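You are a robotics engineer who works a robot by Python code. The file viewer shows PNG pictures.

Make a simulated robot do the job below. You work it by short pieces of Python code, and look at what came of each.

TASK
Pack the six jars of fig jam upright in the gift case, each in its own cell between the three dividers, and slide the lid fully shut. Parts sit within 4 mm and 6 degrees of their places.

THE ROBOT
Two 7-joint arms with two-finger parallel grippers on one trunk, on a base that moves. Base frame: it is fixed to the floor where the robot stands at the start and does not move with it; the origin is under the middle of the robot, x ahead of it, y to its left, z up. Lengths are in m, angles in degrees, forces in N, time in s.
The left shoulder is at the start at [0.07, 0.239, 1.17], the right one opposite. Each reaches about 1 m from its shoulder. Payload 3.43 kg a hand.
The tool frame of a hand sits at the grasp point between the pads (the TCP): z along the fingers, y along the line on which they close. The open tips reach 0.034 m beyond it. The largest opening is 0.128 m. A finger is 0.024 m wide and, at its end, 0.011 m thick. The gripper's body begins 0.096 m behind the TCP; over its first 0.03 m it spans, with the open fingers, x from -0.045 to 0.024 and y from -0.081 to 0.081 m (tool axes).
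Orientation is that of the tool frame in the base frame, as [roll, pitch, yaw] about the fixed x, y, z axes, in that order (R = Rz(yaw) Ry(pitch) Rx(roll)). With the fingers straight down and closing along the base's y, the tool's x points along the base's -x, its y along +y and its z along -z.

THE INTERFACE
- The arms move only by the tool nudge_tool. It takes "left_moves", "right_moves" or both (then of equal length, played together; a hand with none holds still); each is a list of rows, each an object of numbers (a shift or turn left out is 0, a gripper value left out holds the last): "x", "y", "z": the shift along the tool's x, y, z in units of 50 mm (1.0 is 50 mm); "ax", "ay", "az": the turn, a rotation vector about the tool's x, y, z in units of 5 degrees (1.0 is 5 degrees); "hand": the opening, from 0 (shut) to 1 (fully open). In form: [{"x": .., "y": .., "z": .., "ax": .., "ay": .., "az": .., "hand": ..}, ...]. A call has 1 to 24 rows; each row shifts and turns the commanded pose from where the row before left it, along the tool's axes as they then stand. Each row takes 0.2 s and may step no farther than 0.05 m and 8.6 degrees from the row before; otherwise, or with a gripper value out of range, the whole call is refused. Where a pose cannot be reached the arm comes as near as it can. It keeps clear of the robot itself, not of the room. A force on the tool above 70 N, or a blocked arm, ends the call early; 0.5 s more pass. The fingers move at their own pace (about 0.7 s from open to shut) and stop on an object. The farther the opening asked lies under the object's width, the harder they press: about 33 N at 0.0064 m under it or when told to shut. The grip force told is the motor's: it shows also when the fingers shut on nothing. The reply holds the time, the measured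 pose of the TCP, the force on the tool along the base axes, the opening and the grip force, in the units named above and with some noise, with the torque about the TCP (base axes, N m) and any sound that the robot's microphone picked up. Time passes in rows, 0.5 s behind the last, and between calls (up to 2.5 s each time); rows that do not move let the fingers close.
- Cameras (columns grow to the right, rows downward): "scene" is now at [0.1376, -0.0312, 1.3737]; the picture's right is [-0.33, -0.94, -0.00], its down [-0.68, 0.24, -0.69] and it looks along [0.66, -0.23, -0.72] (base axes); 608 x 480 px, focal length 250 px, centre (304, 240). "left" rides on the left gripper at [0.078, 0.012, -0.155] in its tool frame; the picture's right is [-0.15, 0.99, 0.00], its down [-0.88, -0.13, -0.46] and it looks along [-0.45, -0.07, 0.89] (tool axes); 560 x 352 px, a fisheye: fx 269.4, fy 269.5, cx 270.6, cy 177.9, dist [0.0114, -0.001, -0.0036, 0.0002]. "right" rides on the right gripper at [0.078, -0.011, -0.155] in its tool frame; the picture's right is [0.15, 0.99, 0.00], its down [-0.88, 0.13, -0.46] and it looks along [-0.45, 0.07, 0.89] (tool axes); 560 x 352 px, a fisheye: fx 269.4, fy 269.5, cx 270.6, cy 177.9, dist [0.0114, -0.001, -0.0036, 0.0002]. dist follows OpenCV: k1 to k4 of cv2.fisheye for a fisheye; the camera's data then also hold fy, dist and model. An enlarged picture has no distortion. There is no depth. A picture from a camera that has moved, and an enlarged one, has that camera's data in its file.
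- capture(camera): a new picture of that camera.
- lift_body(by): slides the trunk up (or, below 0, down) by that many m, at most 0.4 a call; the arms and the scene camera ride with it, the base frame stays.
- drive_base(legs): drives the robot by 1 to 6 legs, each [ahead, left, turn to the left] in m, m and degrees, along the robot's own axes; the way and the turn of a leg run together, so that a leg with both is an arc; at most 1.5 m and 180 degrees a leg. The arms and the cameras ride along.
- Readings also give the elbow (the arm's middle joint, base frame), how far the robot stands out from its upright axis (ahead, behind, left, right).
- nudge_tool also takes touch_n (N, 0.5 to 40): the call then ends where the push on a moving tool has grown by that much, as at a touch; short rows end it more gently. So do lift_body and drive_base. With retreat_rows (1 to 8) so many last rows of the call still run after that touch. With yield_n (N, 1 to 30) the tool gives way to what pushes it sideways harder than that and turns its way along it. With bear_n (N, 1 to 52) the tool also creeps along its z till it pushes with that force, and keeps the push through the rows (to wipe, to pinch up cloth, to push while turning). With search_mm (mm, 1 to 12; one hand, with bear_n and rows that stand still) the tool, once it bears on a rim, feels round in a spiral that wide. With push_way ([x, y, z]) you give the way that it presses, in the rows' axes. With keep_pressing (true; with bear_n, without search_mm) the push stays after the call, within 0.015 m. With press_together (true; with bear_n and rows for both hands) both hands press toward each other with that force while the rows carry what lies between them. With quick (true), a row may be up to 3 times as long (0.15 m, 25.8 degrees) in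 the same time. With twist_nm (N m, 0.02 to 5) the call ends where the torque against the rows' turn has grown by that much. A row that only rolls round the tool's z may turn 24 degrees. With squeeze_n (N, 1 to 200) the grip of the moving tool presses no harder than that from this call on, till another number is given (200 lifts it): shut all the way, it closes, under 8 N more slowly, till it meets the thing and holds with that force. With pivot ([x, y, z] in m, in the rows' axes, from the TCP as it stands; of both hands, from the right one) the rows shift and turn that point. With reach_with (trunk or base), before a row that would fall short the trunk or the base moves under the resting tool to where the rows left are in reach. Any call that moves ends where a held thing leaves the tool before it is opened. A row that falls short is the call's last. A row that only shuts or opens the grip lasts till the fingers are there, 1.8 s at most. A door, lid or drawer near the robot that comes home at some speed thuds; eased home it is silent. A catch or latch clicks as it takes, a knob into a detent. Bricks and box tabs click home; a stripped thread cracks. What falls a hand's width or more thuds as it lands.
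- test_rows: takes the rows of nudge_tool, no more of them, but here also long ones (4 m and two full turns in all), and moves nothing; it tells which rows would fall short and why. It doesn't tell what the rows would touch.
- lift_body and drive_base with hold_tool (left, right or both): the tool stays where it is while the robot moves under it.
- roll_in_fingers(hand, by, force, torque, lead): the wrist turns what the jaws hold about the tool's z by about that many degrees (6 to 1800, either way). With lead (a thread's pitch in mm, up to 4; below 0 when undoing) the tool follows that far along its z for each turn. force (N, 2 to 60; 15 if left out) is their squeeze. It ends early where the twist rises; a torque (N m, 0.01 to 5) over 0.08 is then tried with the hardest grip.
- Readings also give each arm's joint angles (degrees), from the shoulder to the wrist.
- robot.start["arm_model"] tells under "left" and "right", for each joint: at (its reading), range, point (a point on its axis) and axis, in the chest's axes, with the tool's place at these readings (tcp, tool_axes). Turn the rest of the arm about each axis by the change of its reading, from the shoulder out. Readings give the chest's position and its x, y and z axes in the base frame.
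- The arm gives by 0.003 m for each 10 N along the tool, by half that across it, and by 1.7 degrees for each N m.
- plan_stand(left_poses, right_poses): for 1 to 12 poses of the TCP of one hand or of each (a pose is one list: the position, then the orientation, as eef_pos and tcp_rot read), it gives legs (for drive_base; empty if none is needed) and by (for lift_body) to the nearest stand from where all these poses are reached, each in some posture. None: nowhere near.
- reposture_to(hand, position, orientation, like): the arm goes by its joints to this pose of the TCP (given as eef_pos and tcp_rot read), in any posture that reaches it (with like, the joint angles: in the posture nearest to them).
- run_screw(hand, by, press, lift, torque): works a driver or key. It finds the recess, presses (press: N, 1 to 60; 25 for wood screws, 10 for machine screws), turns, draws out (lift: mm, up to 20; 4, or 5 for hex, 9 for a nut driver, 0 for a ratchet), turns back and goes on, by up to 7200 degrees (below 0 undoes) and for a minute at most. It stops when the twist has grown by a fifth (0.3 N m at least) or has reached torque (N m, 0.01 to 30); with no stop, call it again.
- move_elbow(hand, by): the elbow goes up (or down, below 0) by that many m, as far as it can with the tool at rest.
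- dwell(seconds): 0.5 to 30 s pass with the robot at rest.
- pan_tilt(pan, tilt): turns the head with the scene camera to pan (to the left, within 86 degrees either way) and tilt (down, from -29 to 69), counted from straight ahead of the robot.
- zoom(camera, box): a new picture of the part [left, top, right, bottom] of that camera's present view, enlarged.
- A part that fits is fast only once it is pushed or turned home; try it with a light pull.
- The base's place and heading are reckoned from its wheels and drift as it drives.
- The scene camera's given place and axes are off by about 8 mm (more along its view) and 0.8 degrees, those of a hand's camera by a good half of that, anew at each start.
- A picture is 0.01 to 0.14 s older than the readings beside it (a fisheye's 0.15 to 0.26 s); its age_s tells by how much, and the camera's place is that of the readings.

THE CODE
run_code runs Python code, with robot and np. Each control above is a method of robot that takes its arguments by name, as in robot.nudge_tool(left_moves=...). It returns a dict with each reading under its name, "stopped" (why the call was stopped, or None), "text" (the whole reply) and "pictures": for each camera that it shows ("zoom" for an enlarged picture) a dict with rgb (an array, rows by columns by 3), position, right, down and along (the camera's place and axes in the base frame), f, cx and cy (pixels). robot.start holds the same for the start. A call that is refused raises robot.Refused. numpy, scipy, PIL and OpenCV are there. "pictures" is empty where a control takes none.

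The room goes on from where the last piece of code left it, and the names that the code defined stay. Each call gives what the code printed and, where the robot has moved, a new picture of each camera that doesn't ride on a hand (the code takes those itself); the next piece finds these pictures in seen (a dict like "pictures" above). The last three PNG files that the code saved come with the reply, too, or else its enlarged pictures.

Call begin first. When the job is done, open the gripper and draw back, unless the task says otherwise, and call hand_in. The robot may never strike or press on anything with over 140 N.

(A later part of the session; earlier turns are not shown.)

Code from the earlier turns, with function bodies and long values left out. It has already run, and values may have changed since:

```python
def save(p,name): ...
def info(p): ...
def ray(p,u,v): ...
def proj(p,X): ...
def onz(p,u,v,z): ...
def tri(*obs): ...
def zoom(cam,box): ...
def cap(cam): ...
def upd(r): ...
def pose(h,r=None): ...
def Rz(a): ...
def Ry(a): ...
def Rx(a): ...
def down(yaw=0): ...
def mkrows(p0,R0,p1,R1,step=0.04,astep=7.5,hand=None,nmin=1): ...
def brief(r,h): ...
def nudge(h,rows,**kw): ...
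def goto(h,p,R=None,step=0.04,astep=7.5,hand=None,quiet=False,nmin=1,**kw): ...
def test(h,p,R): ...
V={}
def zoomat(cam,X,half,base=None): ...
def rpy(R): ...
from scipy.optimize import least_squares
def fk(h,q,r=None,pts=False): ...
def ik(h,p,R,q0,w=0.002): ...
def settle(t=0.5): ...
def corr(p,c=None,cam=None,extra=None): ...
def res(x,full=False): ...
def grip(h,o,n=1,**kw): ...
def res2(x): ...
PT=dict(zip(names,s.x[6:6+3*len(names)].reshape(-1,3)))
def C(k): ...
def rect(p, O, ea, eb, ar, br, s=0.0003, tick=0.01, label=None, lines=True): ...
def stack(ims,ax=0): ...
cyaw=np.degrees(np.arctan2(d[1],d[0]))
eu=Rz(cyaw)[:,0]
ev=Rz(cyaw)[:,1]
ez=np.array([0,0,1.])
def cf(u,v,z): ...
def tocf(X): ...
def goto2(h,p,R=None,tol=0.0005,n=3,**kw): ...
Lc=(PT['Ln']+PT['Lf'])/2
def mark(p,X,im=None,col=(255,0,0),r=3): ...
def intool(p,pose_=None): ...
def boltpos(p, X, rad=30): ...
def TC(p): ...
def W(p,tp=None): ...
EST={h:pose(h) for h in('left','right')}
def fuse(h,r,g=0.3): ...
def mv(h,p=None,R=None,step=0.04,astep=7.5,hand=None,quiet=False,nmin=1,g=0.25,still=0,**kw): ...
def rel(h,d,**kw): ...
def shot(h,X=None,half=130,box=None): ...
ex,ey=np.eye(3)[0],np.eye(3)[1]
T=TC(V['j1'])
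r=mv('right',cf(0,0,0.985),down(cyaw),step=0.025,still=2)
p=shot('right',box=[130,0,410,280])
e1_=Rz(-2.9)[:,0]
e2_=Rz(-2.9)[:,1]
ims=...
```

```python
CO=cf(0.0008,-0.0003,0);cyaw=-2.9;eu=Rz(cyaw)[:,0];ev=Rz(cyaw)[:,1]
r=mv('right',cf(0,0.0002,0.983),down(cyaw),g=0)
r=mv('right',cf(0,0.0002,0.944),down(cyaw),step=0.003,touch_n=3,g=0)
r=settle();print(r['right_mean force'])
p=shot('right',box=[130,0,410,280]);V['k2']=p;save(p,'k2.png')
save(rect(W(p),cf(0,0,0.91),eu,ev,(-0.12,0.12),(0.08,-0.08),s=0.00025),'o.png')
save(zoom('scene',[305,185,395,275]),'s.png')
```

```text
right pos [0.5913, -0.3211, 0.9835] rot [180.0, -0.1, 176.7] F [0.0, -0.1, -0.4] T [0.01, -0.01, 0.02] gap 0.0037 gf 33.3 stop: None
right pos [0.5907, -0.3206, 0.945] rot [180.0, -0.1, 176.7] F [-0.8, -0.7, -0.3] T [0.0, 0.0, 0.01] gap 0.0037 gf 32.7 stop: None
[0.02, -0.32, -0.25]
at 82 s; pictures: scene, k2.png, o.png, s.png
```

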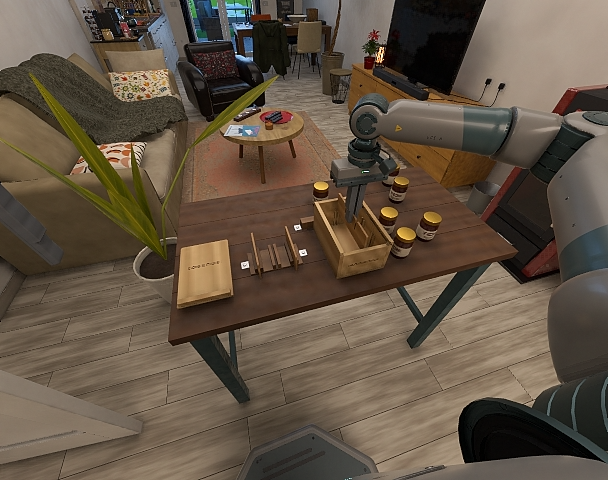

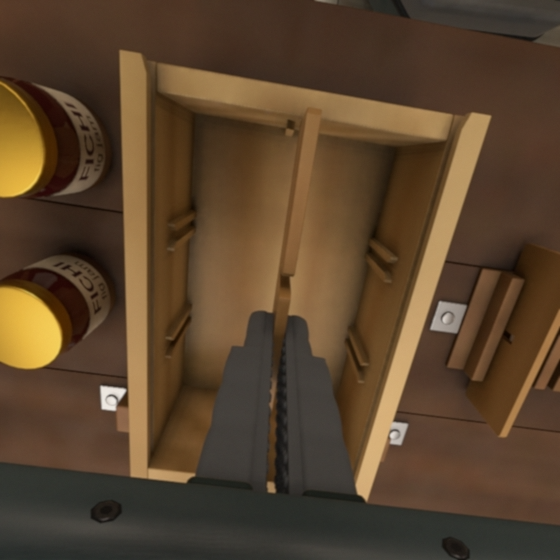

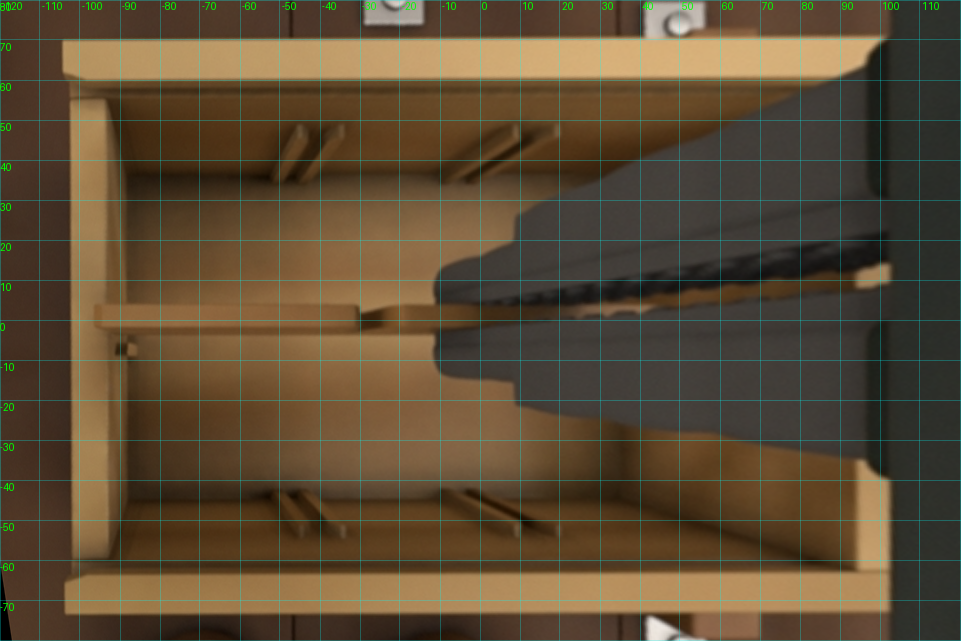

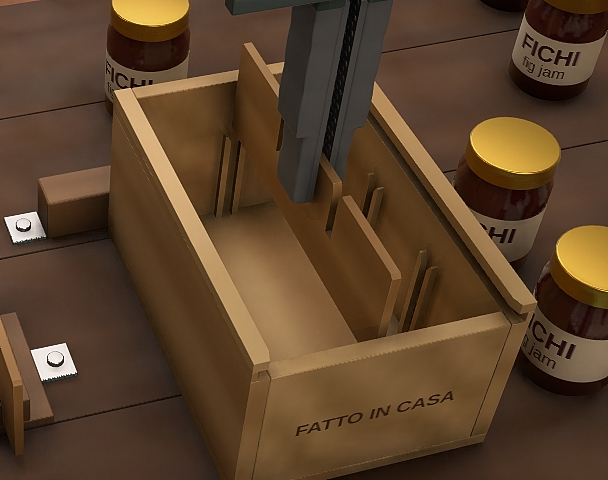

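```python
r=mv('right',cf(0,-0.0009,0.943),down(cyaw+0.2),g=0)
r=mv('right',cf(0,-0.0009,0.915),down(cyaw+0.2),step=0.002,touch_n=4,g=0)
r=settle();print(r['right_mean force'],r['right_ft_torque'])
p=shot('right',box=[130,0,410,280]);V['k3']=p;save(p,'k3.png')
save(zoom('scene',[305,185,395,275]),'s.png')
```

```text
right pos [0.5905, -0.3214, 0.9433] rot [180.0, -0.2, 177.3] F [-0.5, 1.6, 0.0] T [-0.02, 0.02, -0.03] gap 0.0037 gf 33.4 stop: None
right pos [0.5905, -0.3214, 0.915] rot [180.0, -0.2, 177.3] F [0.0, -0.4, -0.7] T [0.03, 0.01, -0.01] gap 0.0037 gf 33.0 stop: None
[-0.1, -0.38, -0.56] [0.01, -0.01, 0.01]
at 86 s; pictures: scene, k3.png, s.png
```

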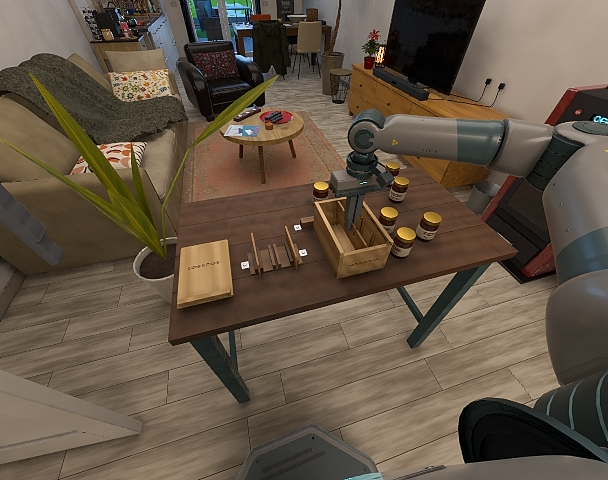

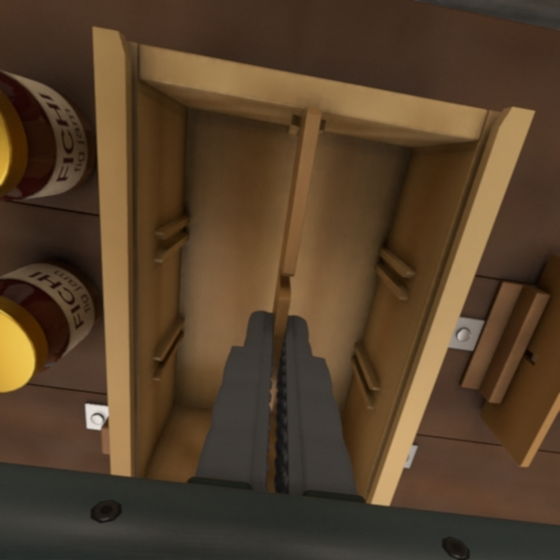

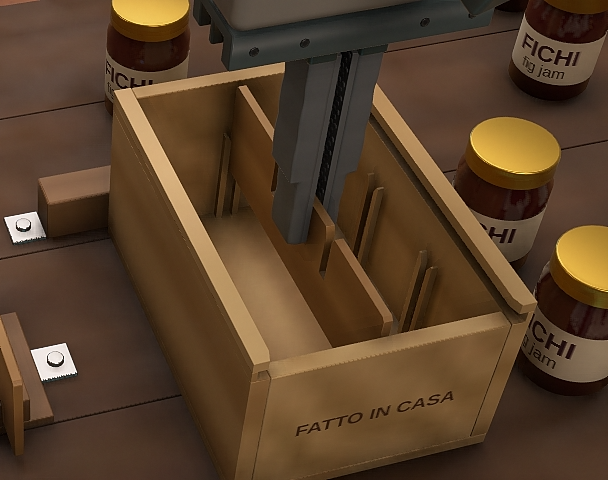

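```python
r=mv('right',cf(0,-0.0009,0.870),step=0.002,touch_n=4,g=0)
r=settle();print(r['right_mean force'],r['right_ft_torque'],r['right_eef_pos'],EST['right'][0])
p=shot('right',box=[130,0,410,280]);save(p,'k4.png')
save(zoom('scene',[305,185,395,275]),'s.png')
```

```text
right pos [0.5918, -0.3211, 0.8745] rot [-179.9, -0.1, 177.3] F [0.1, -0.2, 0.2] T [-0.02, -0.06, -0.03] gap 0.0037 gf 32.3 stop: stopped in row 22 (right hand): the force on the tool changed by as much as was asked; the commanded pose now lies on the row's line, as far along as the tool got
[0.17, 0.25, -0.12] [-0.01, -0.05, -0.05] [0.5917, -0.3215, 0.8745] [ 0.5913 -0.3215  0.8745]
at 92 s; pictures: scene, k4.png, s.png
```

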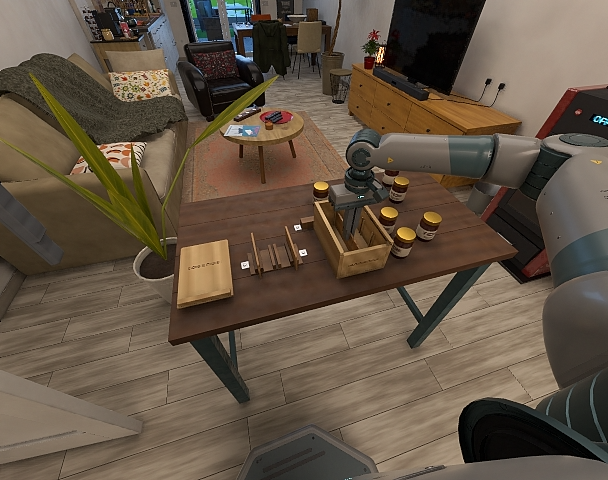

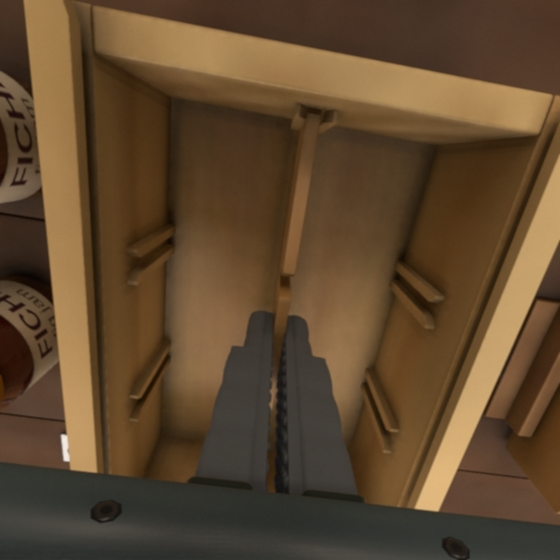

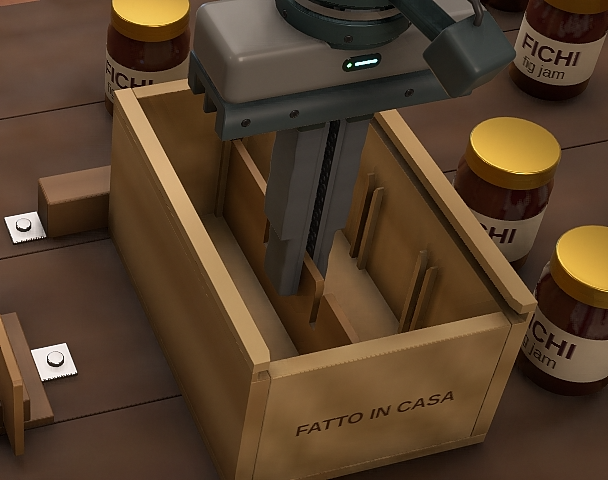

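```python
r=grip('right',0.22,n=2)
r=mv('right',cf(0,-0.0009,0.99),step=0.02,still=2)
p=shot('right',box=[130,0,410,280]);V['k5']=p;save(p,'k5.png')
save(rect(W(p),cf(0,0,0.868),eu,ev,(-0.12,0.12),(0.08,-0.08),s=0.00025),'o.png')
Rc=(PT['Rn']+PT['Rf'])/2;Qc=(PT['Qn']+PT['Qf'])/2
print(Rc,Qc)
r=mv('right',[Rc[0],Rc[1],0.99],down(-2.7),hand=0.28)
r=mv('right',[Rc[0],Rc[1],0.915],down(-2.7),step=0.02,still=2)
p=shot('right',box=[130,0,410,280]);V['m1']=p
save(rect(TC(p),[0,0,EST['right'][0][2]-0.8672],ex,ey,(0.08,-0.08),(-0.025,0.025),s=0.00015),'o2.png')
```

```text
right pos [0.5907, -0.3218, 0.8769] rot [-179.9, -0.2, 177.3] F [1.1, 0.0, 0.3] T [0.03, -0.03, -0.01] gap 0.0281 gf 0.2 stop: None
right pos [0.5896, -0.3201, 0.9911] rot [180.0, -0.2, 177.3] F [0.3, 0.3, -0.2] T [-0.02, 0.0, 0.0] gap 0.0281 gf 0.1 stop: None
[ 0.6095 -0.1517  0.8664] [ 0.6148 -0.0528  0.8677]
right pos [0.6092, -0.1523, 0.9912] rot [-179.9, -0.3, 177.3] F [-0.4, -0.1, 0.7] T [0.0, 0.01, -0.02] gap 0.0358 gf 0.1 stop: None
right pos [0.6105, -0.1505, 0.916] rot [-179.9, -0.3, 177.3] F [-0.7, -0.1, 0.0] T [0.02, 0.02, 0.0] gap 0.0358 gf 0.0 stop: None
at 98 s; pictures: scene, k5.png, o.png, o2.png
```

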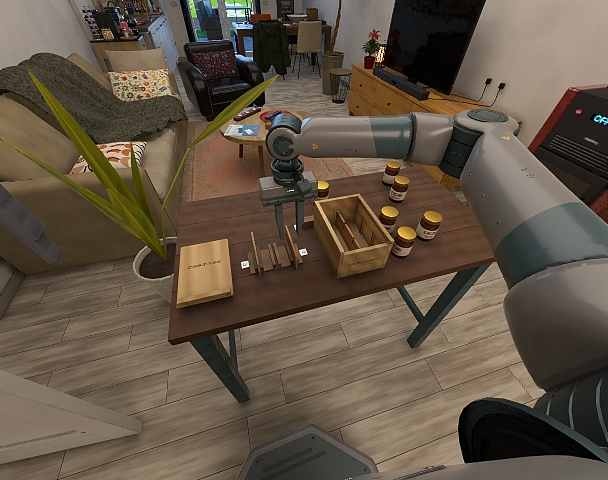

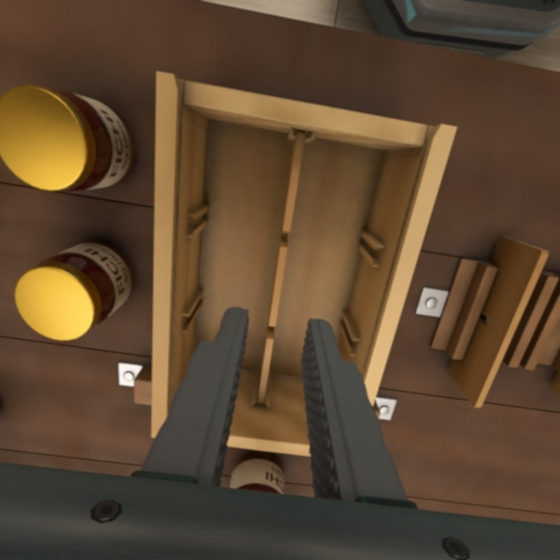

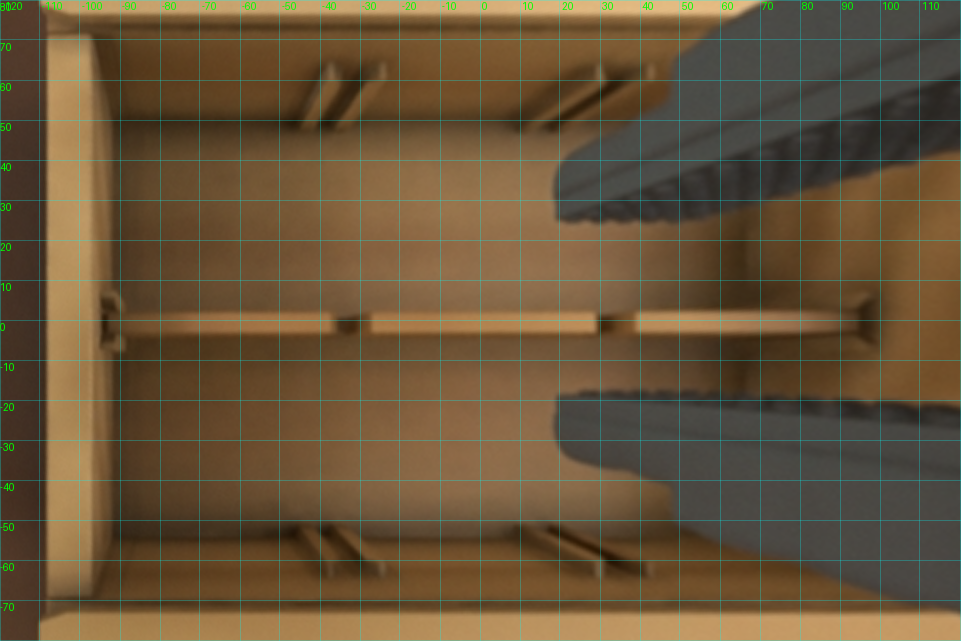

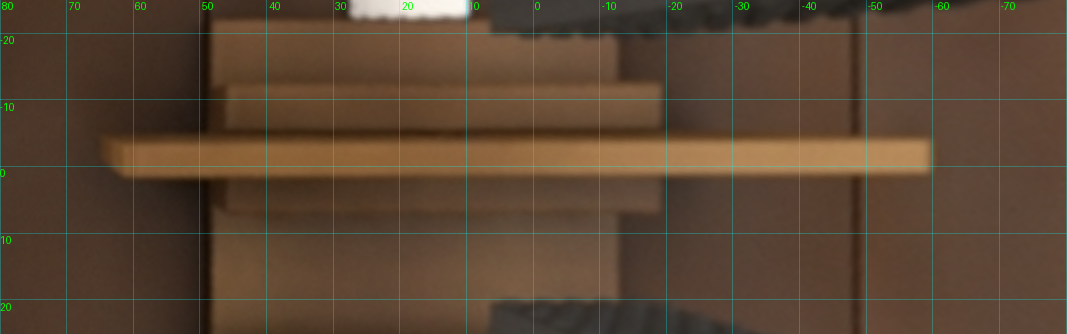

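```python
def tmove(h,d,dyaw=0,**kw):
    p,R=EST[h]; return mv(h,p+R@np.array(d,float),Rz(dyaw)@R,**kw)
r=tmove('right',[0.001-0.025,-0.0008,0],dyaw=-0.2,g=0)
p0=EST['right'][0]
r=mv('right',[p0[0],p0[1],0.874],step=0.01,touch_n=4,g=0.1)
r=grip('right',0.1); r=grip('right',0,n=3); print(r.get('right_mean force'))
p=shot('right',box=[170,0,380,260]);V['m2']=p;save(p,'m2.png')
save(rect(TC(p),[0,0,0.0068],ex,ey,(0.11,-0.05),(-0.025,0.025),s=0.00015),'o.png')
save(zoom('scene',[240,200,330,290]),'s.png')
```

```text
right pos [0.6333, -0.1526, 0.9145] rot [-180.0, 0.1, 176.9] F [0.4, -0.7, -0.2] T [0.01, -0.01, 0.0] gap 0.0358 gf 0.0 stop: None
right pos [0.633, -0.1549, 0.8749] rot [-179.8, 0.3, 176.8] F [0.4, -0.1, 0.1] T [0.06, 0.04, -0.01] gap 0.0358 gf 0.1 stop: None
right pos [0.6338, -0.1538, 0.8732] rot [-179.8, 0.2, 176.8] F [-0.7, -0.6, -0.1] T [0.0, 0.0, -0.03] gap 0.0132 gf 0.0 stop: None
right pos [0.6336, -0.1534, 0.8737] rot [179.7, 0.3, 176.9] F [0.3, 0.2, 0.3] T [0.05, 0.03, 0.07] gap 0.0036 gf 33.2 stop: None
[0.18, 0.7, 0.05]
at 103 s; pictures: scene, m2.png, o.png, s.png
```

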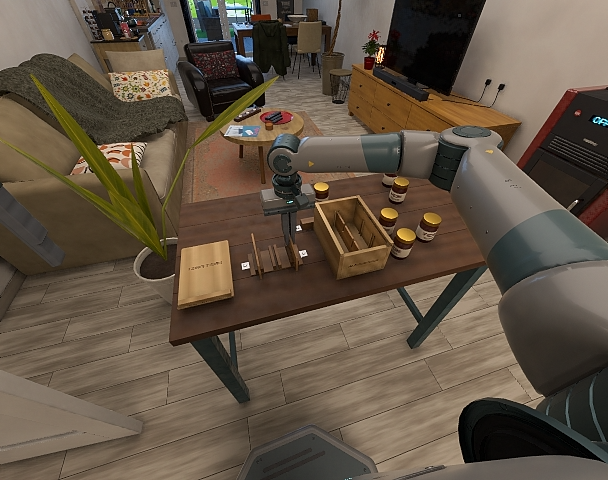

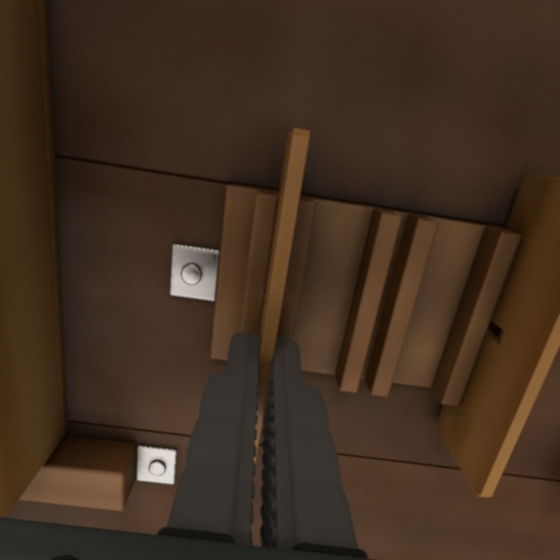

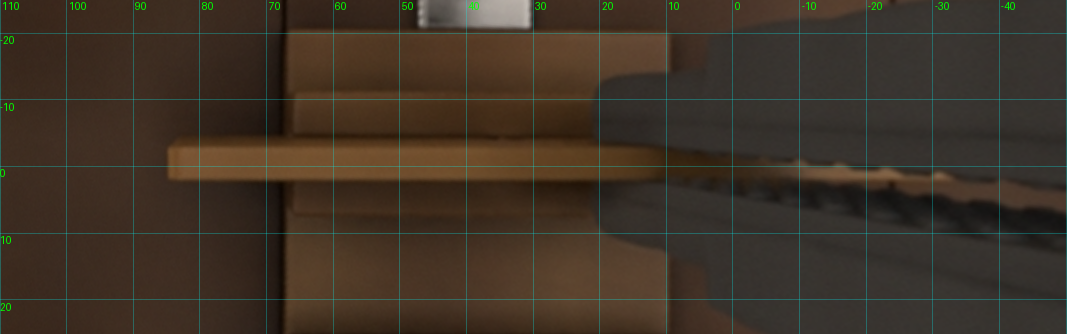

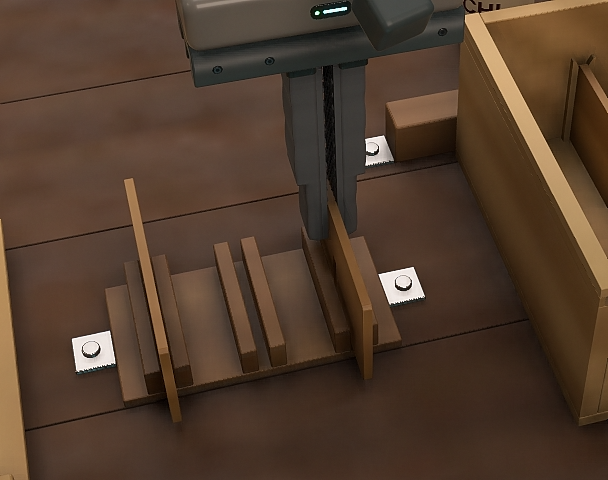

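```python
cyaw=-2.75;CO=cf(0.0003,-0.0008,0);eu=Rz(cyaw)[:,0];ev=Rz(cyaw)[:,1];print(CO)
r=rel('right',[0,0,0.03],step=0.005)
r=mv('right',[EST['right'][0][0],EST['right'][0][1],1.0],step=0.025)
RX=down(cyaw-90)@Ry(-0.2)
r=mv('right',cf(0.0325,-0.024,1.0),RX,step=0.025)
r=mv('right',cf(0.0325,-0.024,0.985),RX,step=0.025,still=2)
def casepic(k,z=0.91,box=[110,0,430,320],name='o.png',s=0.00025):
    p=shot('right',box=box);V[k]=p
    save(rect(W(p),cf(0,0,z),eu,ev,(-0.12,0.12),(0.08,-0.08),s=s),name);return p
p=casepic('m3');save(p,'m3.png')
save(zoom('scene',[300,170,400,280]),'s.png')
```

```text
[ 0.5916 -0.3214  0.    ]
right pos [0.6336, -0.1553, 0.9039] rot [179.8, 0.3, 176.9] F [-0.6, 0.0, -1.0] T [0.02, -0.01, -0.02] gap 0.0036 gf 33.1 stop: None
right pos [0.633, -0.1533, 1.0009] rot [179.8, 0.3, 176.9] F [0.1, 0.4, 0.7] T [-0.03, -0.01, -0.01] gap 0.0036 gf 33.2 stop: None
right pos [0.623, -0.3475, 0.9997] rot [-179.9, 0.5, 87.2] F [-0.6, 0.3, -0.4] T [0.04, -0.02, 0.0] gap 0.0036 gf 32.7 stop: None
right pos [0.624, -0.3474, 0.9864] rot [-179.9, 0.5, 87.2] F [0.1, 1.1, -0.6] T [0.02, 0.03, -0.02] gap 0.0036 gf 32.9 stop: None
at 110 s; pictures: scene, o.png, m3.png, s.png
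```

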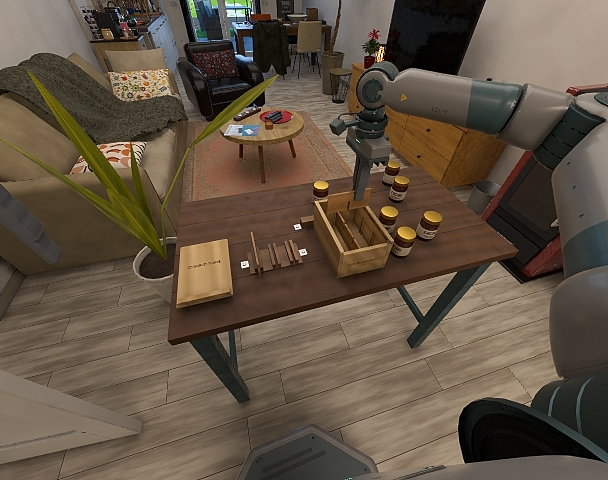

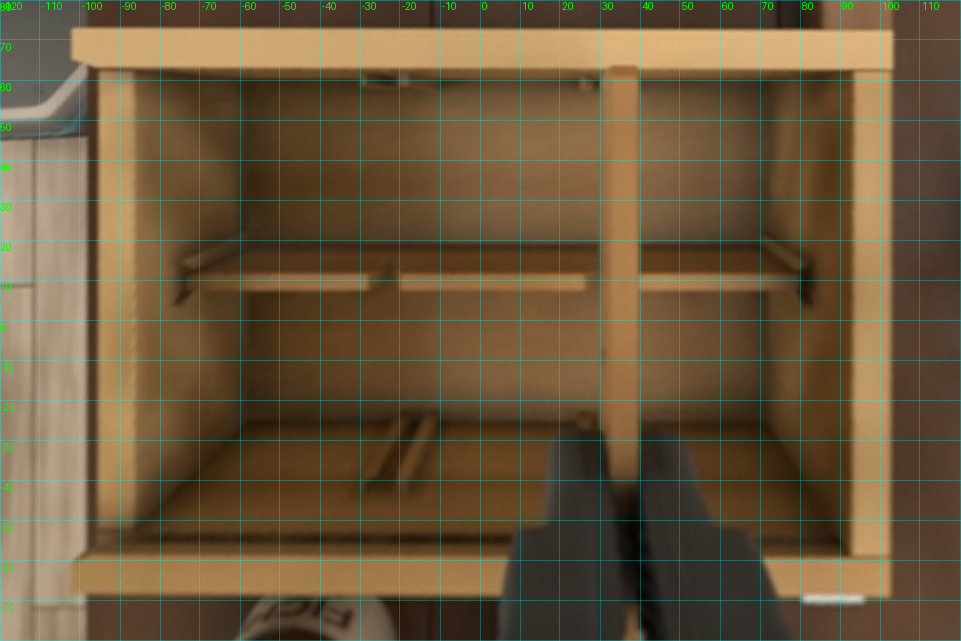

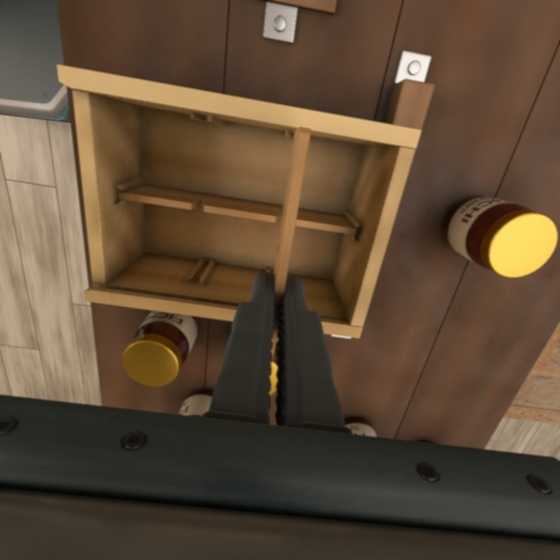

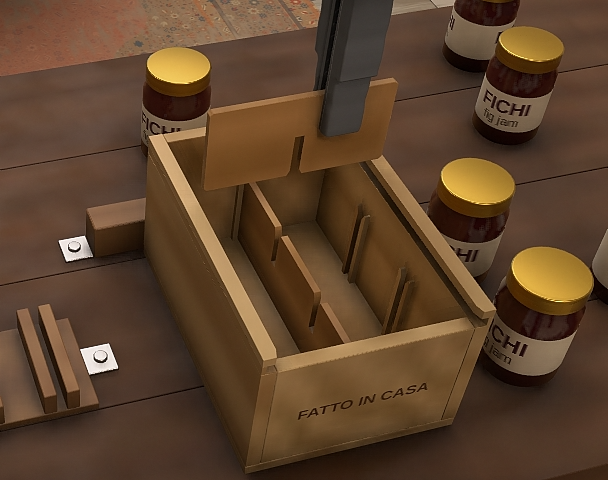

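```python
p=V['m3'];print(info(corr(p)));print(W(p)['position'],W(p)['along'])
def pnp(q,obs):
    def f(x):
        qq=corr(q,np.zeros(6),extra=x)
        return np.concatenate([proj(qq,PT[n])[0]-uv for n,uv in obs.items()]+[x[3:]/0.003])
    s=least_squares(f,np.zeros(6),x_scale=0.001);print('shift mm',s.x[:3]*1000,'rot',np.degrees(s.x[3:]),'res',np.round(s.fun,1));return s.x
pnp(W(p),dict(NL=(58,65),FL=(421,129),NR=(85,301),FR=(360,337),bR=(280,23),bS=(414,68)))
r=settle();brief(r,'right')
p=casepic('m3b',box=[110,0,390,280]);save(p,'m3.png')
```

```text
{'position': [0.6176, -0.2699, 1.1392], 'right': [0.9951, 0.0993, -0.0004], 'down': [0.0884, -0.8837, 0.4597], 'along': [0.0453, -0.4575, -0.8881], 'f': 344.6, 'cx': 281.2, 'cy': 320.1, 'age_s': 0.246, 'cam': 'right', 'est': (array([ 0.6231, -0.3471,  0.9853]), array([[ 0.0482,  0.9988, -0.0008],
       [ 0.9988, -0.0482, -0.005 ],
       [-0.0051, -0.0005, -1.    ]])), 'tool': (array([ 0.624 , -0.3474,  0.9864]), array([[ 0.0488,  0.9988, -0.0022],
       [ 0.9988, -0.0489, -0.0086],
       [-0.0087, -0.0017, -1.    ]]))}
[ 0.6176 -0.269   1.1388] [ 0.0464 -0.4552 -0.8892]
shift mm [-1.2443 -0.0032  5.4258] rot [-0.0074 -0.0202  0.0095] res [-0.1 -0.2  0.1  0.2  0.2 -0.4  0.   0.4 -0.2  0.7 -0.  -0.8 -0.  -0.1  0.1]
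right pos [0.6239, -0.3473, 0.9864] rot [-179.9, 0.5, 87.2] F [-0.6, -0.2, -0.1] T [-0.03, -0.04, -0.02] gap 0.0036 gf 33.0 stop: None
at 110 s; pictures: scene, o.png, m3.png
```

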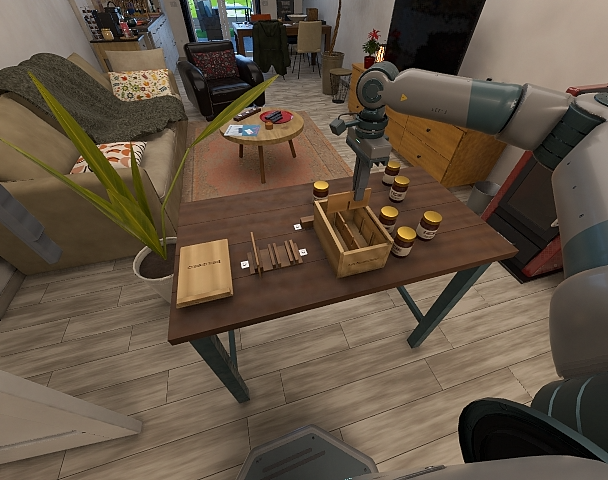

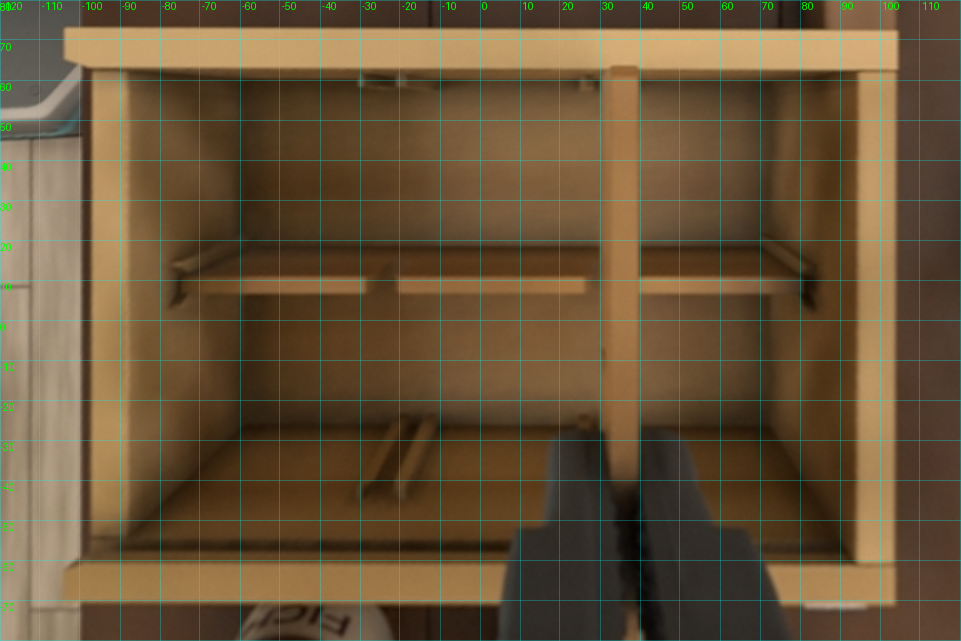

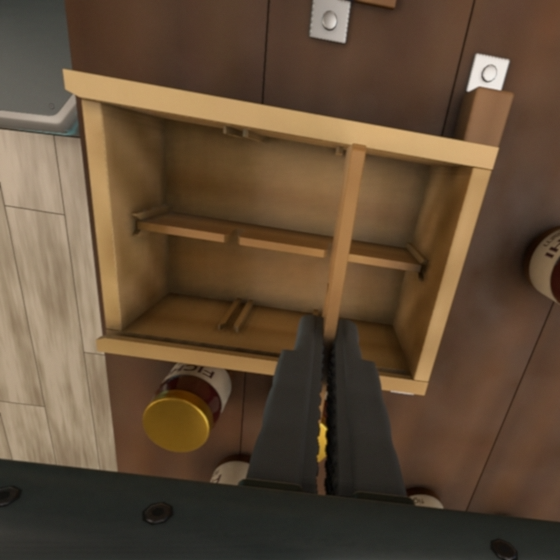

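```python
RX=down(cyaw-90)@Ry(-0.15)
r=mv('right',cf(0.0332,-0.0234,0.984),RX,g=0)
r=mv('right',cf(0.0332,-0.0234,0.944),RX,step=0.003,touch_n=3,g=0)
r=settle();print(r['right_mean force'])
p=casepic('m4',box=[80,0,400,320]);save(p,'m4.png')
save(zoom('scene',[305,185,395,275]),'s.png')
```

```text
right pos [0.6246, -0.3475, 0.984] rot [180.0, -0.2, 87.2] F [-0.2, 1.1, -0.2] T [0.0, 0.04, -0.03] gap 0.0036 gf 33.1 stop: None
right pos [0.6228, -0.3467, 0.9434] rot [180.0, -0.2, 87.2] F [-0.5, 1.1, 0.1] T [0.05, -0.02, 0.0] gap 0.0036 gf 32.9 stop: None
[0.04, 0.92, 0.11]
at 115 s; pictures: scene, o.png, m4.png, s.png
```

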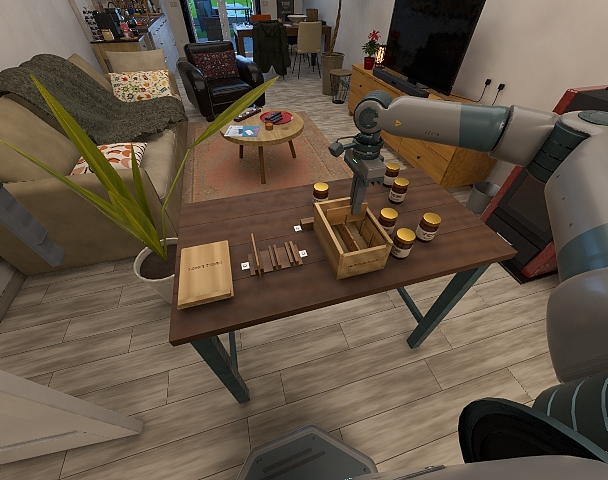

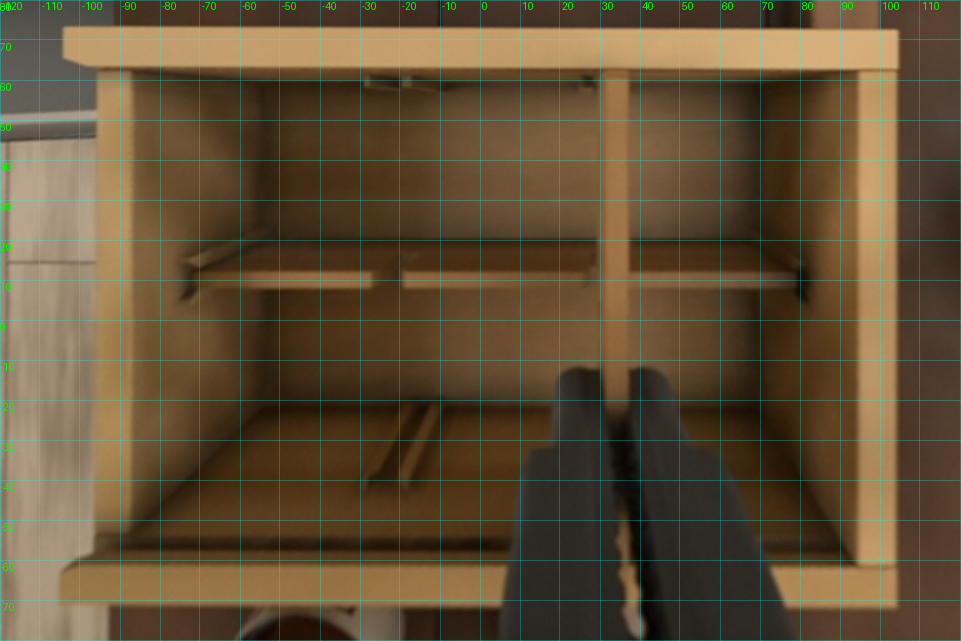

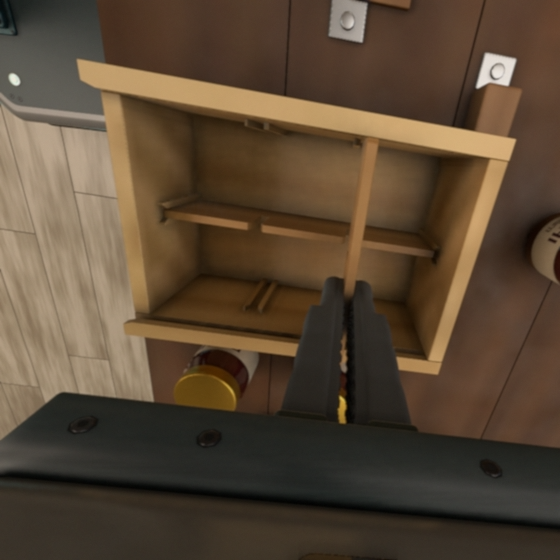

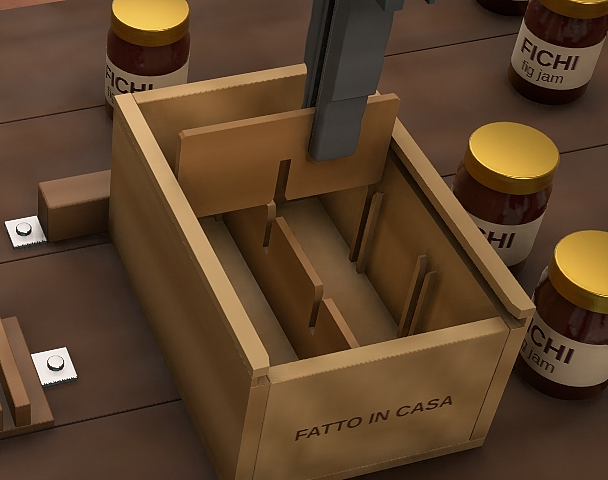

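```python
def descend(h,z,touch=4,step=0.002):
    p=EST[h][0]; r=mv(h,[p[0],p[1],z],step=step,touch_n=touch,g=0)
    r2=settle();print(' mean F',r2[h+'_mean force'],'T',r2[h+'_ft_torque'],'est',EST[h][0]); return r
r=mv('right',cf(0.0332,-0.0231,0.943),RX,g=0)
r=descend('right',0.92)
if not r['stopped']: r=descend('right',0.895)
if not r['stopped']: r=descend('right',0.870)
p=shot('right',box=[130,0,410,280]);save(p,'k4.png')
save(zoom('scene',[305,185,395,275]),'s.png')
```

```text
right pos [0.6241, -0.3462, 0.9415] rot [180.0, -0.2, 87.2] F [-0.1, 1.3, 0.5] T [-0.02, 0.03, 0.02] gap 0.0036 gf 32.7 stop: None
right pos [0.6238, -0.3449, 0.9191] rot [179.9, -0.2, 87.2] F [0.0, 0.4, -0.2] T [0.03, -0.01, 0.0] gap 0.0036 gf 33.0 stop: None
 mean F [0.03, 0.0, -0.16] T [-0.03, 0.01, 0.01] est [ 0.6236 -0.3461  0.92  ]
right pos [0.6224, -0.3469, 0.8947] rot [180.0, -0.2, 87.2] F [-0.2, 0.6, -0.5] T [0.01, 0.05, 0.02] gap 0.0036 gf 33.2 stop: None
 mean F [-0.02, 0.03, -0.22] T [-0.01, 0.01, -0.01] est [ 0.6236 -0.3461  0.895 ]
right pos [0.6241, -0.3454, 0.8772] rot [180.0, -0.1, 87.2] F [0.4, -0.1, -0.2] T [-0.03, 0.02, 0.0] gap 0.0036 gf 33.5 stop: stopped in row 12 (right hand): the force on the tool changed by as much as was asked; the commanded pose now lies on the row's line, as far along as the tool got
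 mean F [0.55, -0.52, 0.21] T [-0.03, 0.02, 0.02] est [ 0.6236 -0.3461  0.8772]
at 126 s; pictures: scene, k4.png, s.png
```

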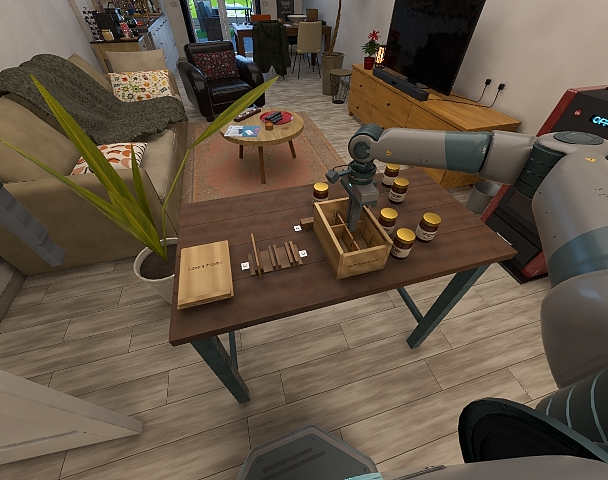

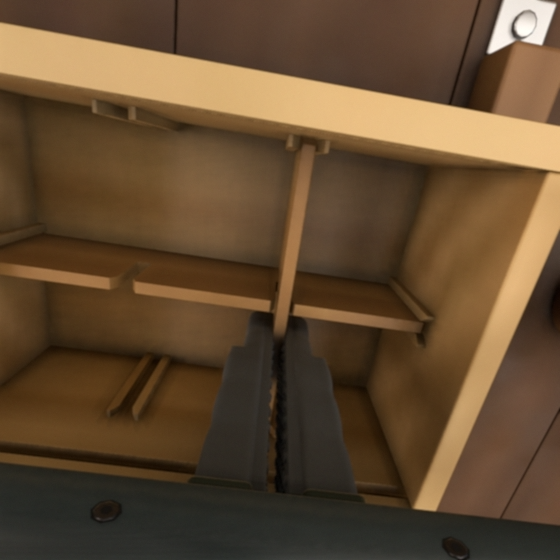

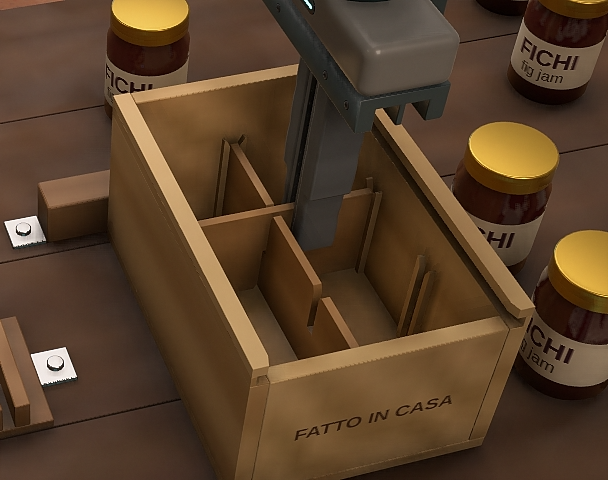

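```python
r=grip('right',0.18,n=2)
p0=EST['right'][0]
r=mv('right',[p0[0],p0[1],0.99],step=0.02); settle()
save(zoom('scene',[315,195,385,265]),'s.png')
r=mv('right',[Qc[0],Qc[1],0.99],down(-2.7),hand=0.28,step=0.03)
r=mv('right',[Qc[0],Qc[1],0.915],down(-2.7),step=0.02);settle()
p=shot('right',box=[130,0,410,280]);V['n1']=p
save(rect(TC(p),[0,0,EST['right'][0][2]-0.8672],ex,ey,(0.08,-0.08),(-0.025,0.025),s=0.00015),'o2.png')
```

```text
right pos [0.6237, -0.3459, 0.876] rot [180.0, -0.2, 87.2] F [-0.7, 0.1, 0.2] T [-0.01, 0.0, 0.01] gap 0.0228 gf 0.1 stop: None
right pos [0.6224, -0.3457, 0.9897] rot [179.9, -0.1, 87.2] F [0.4, 0.0, -0.5] T [-0.01, 0.02, -0.01] gap 0.0228 gf 0.0 stop: None
right pos [0.6149, -0.0529, 0.9885] rot [179.7, -0.1, 177.4] F [-0.6, -0.9, 0.5] T [0.03, 0.03, 0.02] gap 0.036 gf 0.1 stop: None
right pos [0.6146, -0.0516, 0.9134] rot [-180.0, 0.1, 177.4] F [0.5, 0.7, 0.4] T [0.0, -0.03, -0.02] gap 0.036 gf 0.1 stop: None
at 135 s; pictures: scene, s.png, o2.png
```

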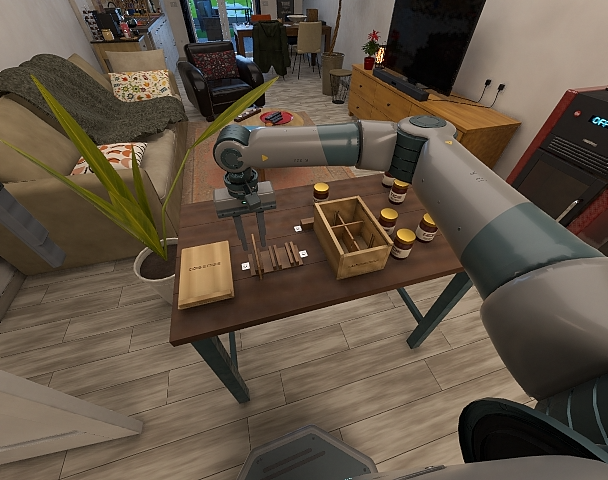

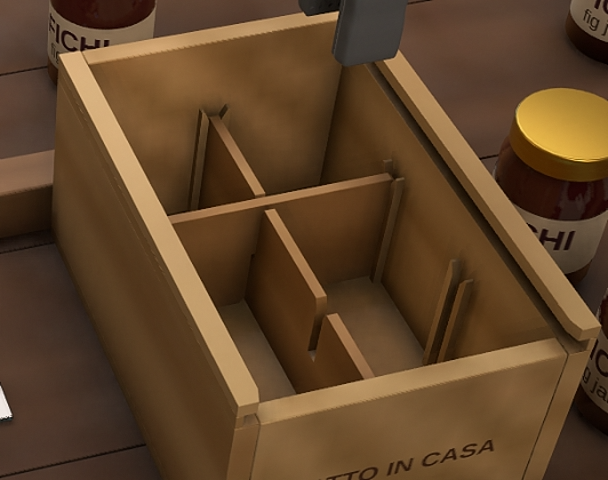

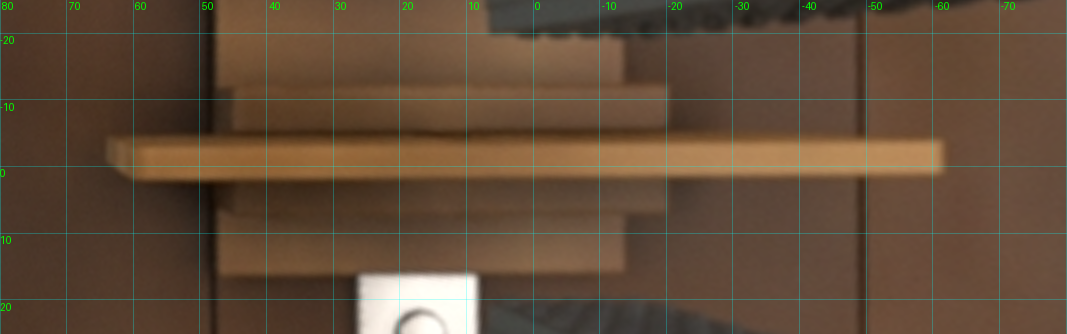

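```python
r=tmove('right',[-0.0005-0.024,-0.0007,0],dyaw=-0.4,g=0)
p0=EST['right'][0]
r=mv('right',[p0[0],p0[1],0.874],step=0.01,touch_n=4,g=0.1)
r=grip('right',0.1); r=grip('right',0,n=3); print(r.get('right_mean force'))
p=shot('right',box=[170,0,380,260]);V['n2']=p
save(rect(TC(p),[0,0,0.0068],ex,ey,(0.11,-0.05),(-0.025,0.025),s=0.00015),'o2.png')
r=rel('right',[0,0,0.03],step=0.005)
r=mv('right',[EST['right'][0][0],EST['right'][0][1],1.0],step=0.025)
RX=down(cyaw-90)
r=mv('right',cf(-0.0318,-0.0232,1.0),RX,step=0.025)
r=mv('right',cf(-0.0318,-0.0232,0.985),RX,step=0.025);settle(0.7)
p=casepic('n3',box=[130,0,430,300])
```

```text
right pos [0.6378, -0.0535, 0.9138] rot [-180.0, 0.0, 176.9] F [0.2, 0.4, 0.1] T [0.02, -0.02, 0.01] gap 0.036 gf 0.0 stop: None
right pos [0.638, -0.0548, 0.8749] rot [-180.0, 0.1, 176.9] F [-0.7, 0.8, 0.3] T [0.02, 0.03, -0.01] gap 0.036 gf 0.0 stop: None
right pos [0.6378, -0.0547, 0.8748] rot [-179.9, 0.0, 176.9] F [0.1, 0.5, -0.2] T [0.03, 0.02, 0.0] gap 0.0129 gf 0.0 stop: None
right pos [0.6391, -0.0541, 0.8748] rot [180.0, -0.2, 176.9] F [0.7, 1.8, 0.0] T [0.11, -0.03, 0.05] gap 0.0037 gf 32.8 stop: None
[0.05, 1.2, 0.01]
right pos [0.6386, -0.0537, 0.9045] rot [-179.8, 0.0, 176.9] F [0.2, 0.6, -0.5] T [-0.01, 0.0, 0.01] gap 0.0037 gf 33.0 stop: None
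right pos [0.6385, -0.0553, 1.0] rot [-179.9, 0.0, 176.9] F [-0.5, 0.6, 0.0] T [-0.02, 0.0, 0.0] gap 0.0037 gf 32.8 stop: None
right pos [0.5589, -0.3435, 1.0005] rot [-179.8, 0.3, 87.4] F [0.3, 0.6, -0.2] T [0.0, 0.0, -0.04] gap 0.0037 gf 33.0 stop: None
right pos [0.5582, -0.3449, 0.9849] rot [-179.9, 0.0, 87.2] F [0.9, 0.0, 0.5] T [0.01, -0.02, -0.02] gap 0.0037 gf 32.9 stop: None
at 147 s; pictures: scene, o2.png, o.png
```

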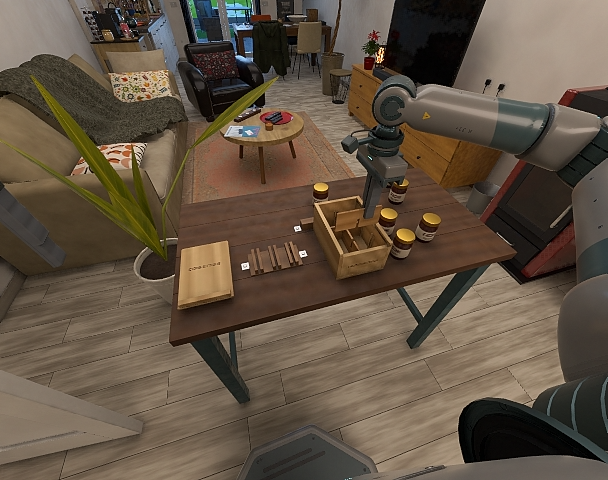

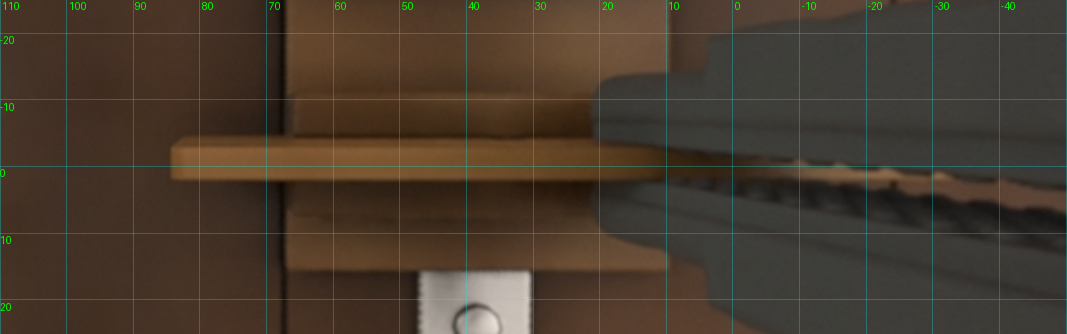

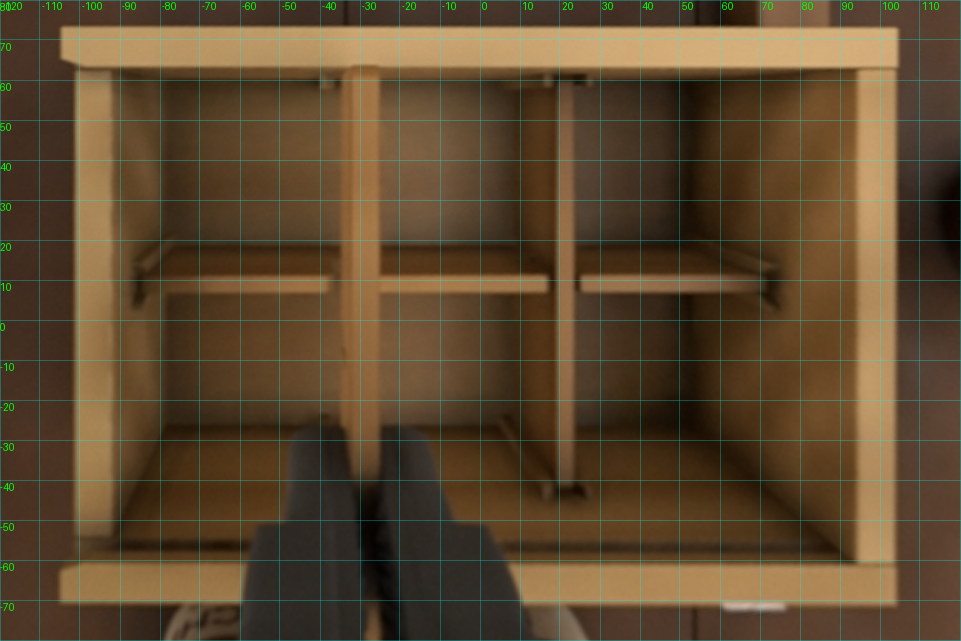

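```python
r=mv('right',cf(-0.0321,-0.0223,0.984),RX,g=0)
r=descend('right',0.944,3,0.003)
if not r['stopped']: r=descend('right',0.92)
if not r['stopped']: r=descend('right',0.895)
if not r['stopped']: r=descend('right',0.870)
p=shot('right',box=[130,0,410,280]);save(p,'k4.png')
save(zoom('scene',[305,185,395,275]),'s.png')
```

```text
right pos [0.5565, -0.3434, 0.984] rot [-179.9, 0.1, 87.2] F [0.8, -0.2, 0.1] T [0.0, -0.02, 0.03] gap 0.0037 gf 32.5 stop: None
right pos [0.5587, -0.3424, 0.9436] rot [-179.9, 0.0, 87.2] F [0.6, 0.0, 0.1] T [-0.01, -0.01, 0.0] gap 0.0037 gf 33.6 stop: None
 mean F [-0.32, -0.05, -0.35] T [-0.02, 0.04, 0.0] est [ 0.5584 -0.3422  0.944 ]
right pos [0.5596, -0.3424, 0.9196] rot [-179.8, 0.0, 87.2] F [0.2, 0.2, -0.3] T [0.03, -0.02, -0.02] gap 0.0037 gf 33.0 stop: None
 mean F [0.19, -0.42, -0.66] T [0.01, 0.03, 0.02] est [ 0.5584 -0.3422  0.92  ]
right pos [0.5579, -0.3424, 0.8949] rot [-179.8, 0.1, 87.2] F [-0.5, 0.0, 0.0] T [0.01, -0.02, 0.05] gap 0.0037 gf 32.9 stop: None
 mean F [-0.2, -0.02, -0.21] T [-0.03, -0.02, 0.0] est [ 0.5584 -0.3422  0.895 ]
right pos [0.5572, -0.3422, 0.8754] rot [-179.8, 0.0, 87.2] F [0.2, -0.8, 0.8] T [-0.02, 0.0, -0.02] gap 0.0037 gf 33.9 stop: stopped in row 13 (right hand): the force on the tool changed by as much as was asked; the commanded pose now lies on the row's line, as far along as the tool got
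 mean F [-0.26, 0.09, -0.01] T [0.02, 0.0, 0.0] est [ 0.5584 -0.3422  0.8754]
at 162 s; pictures: scene, k4.png, s.png
```

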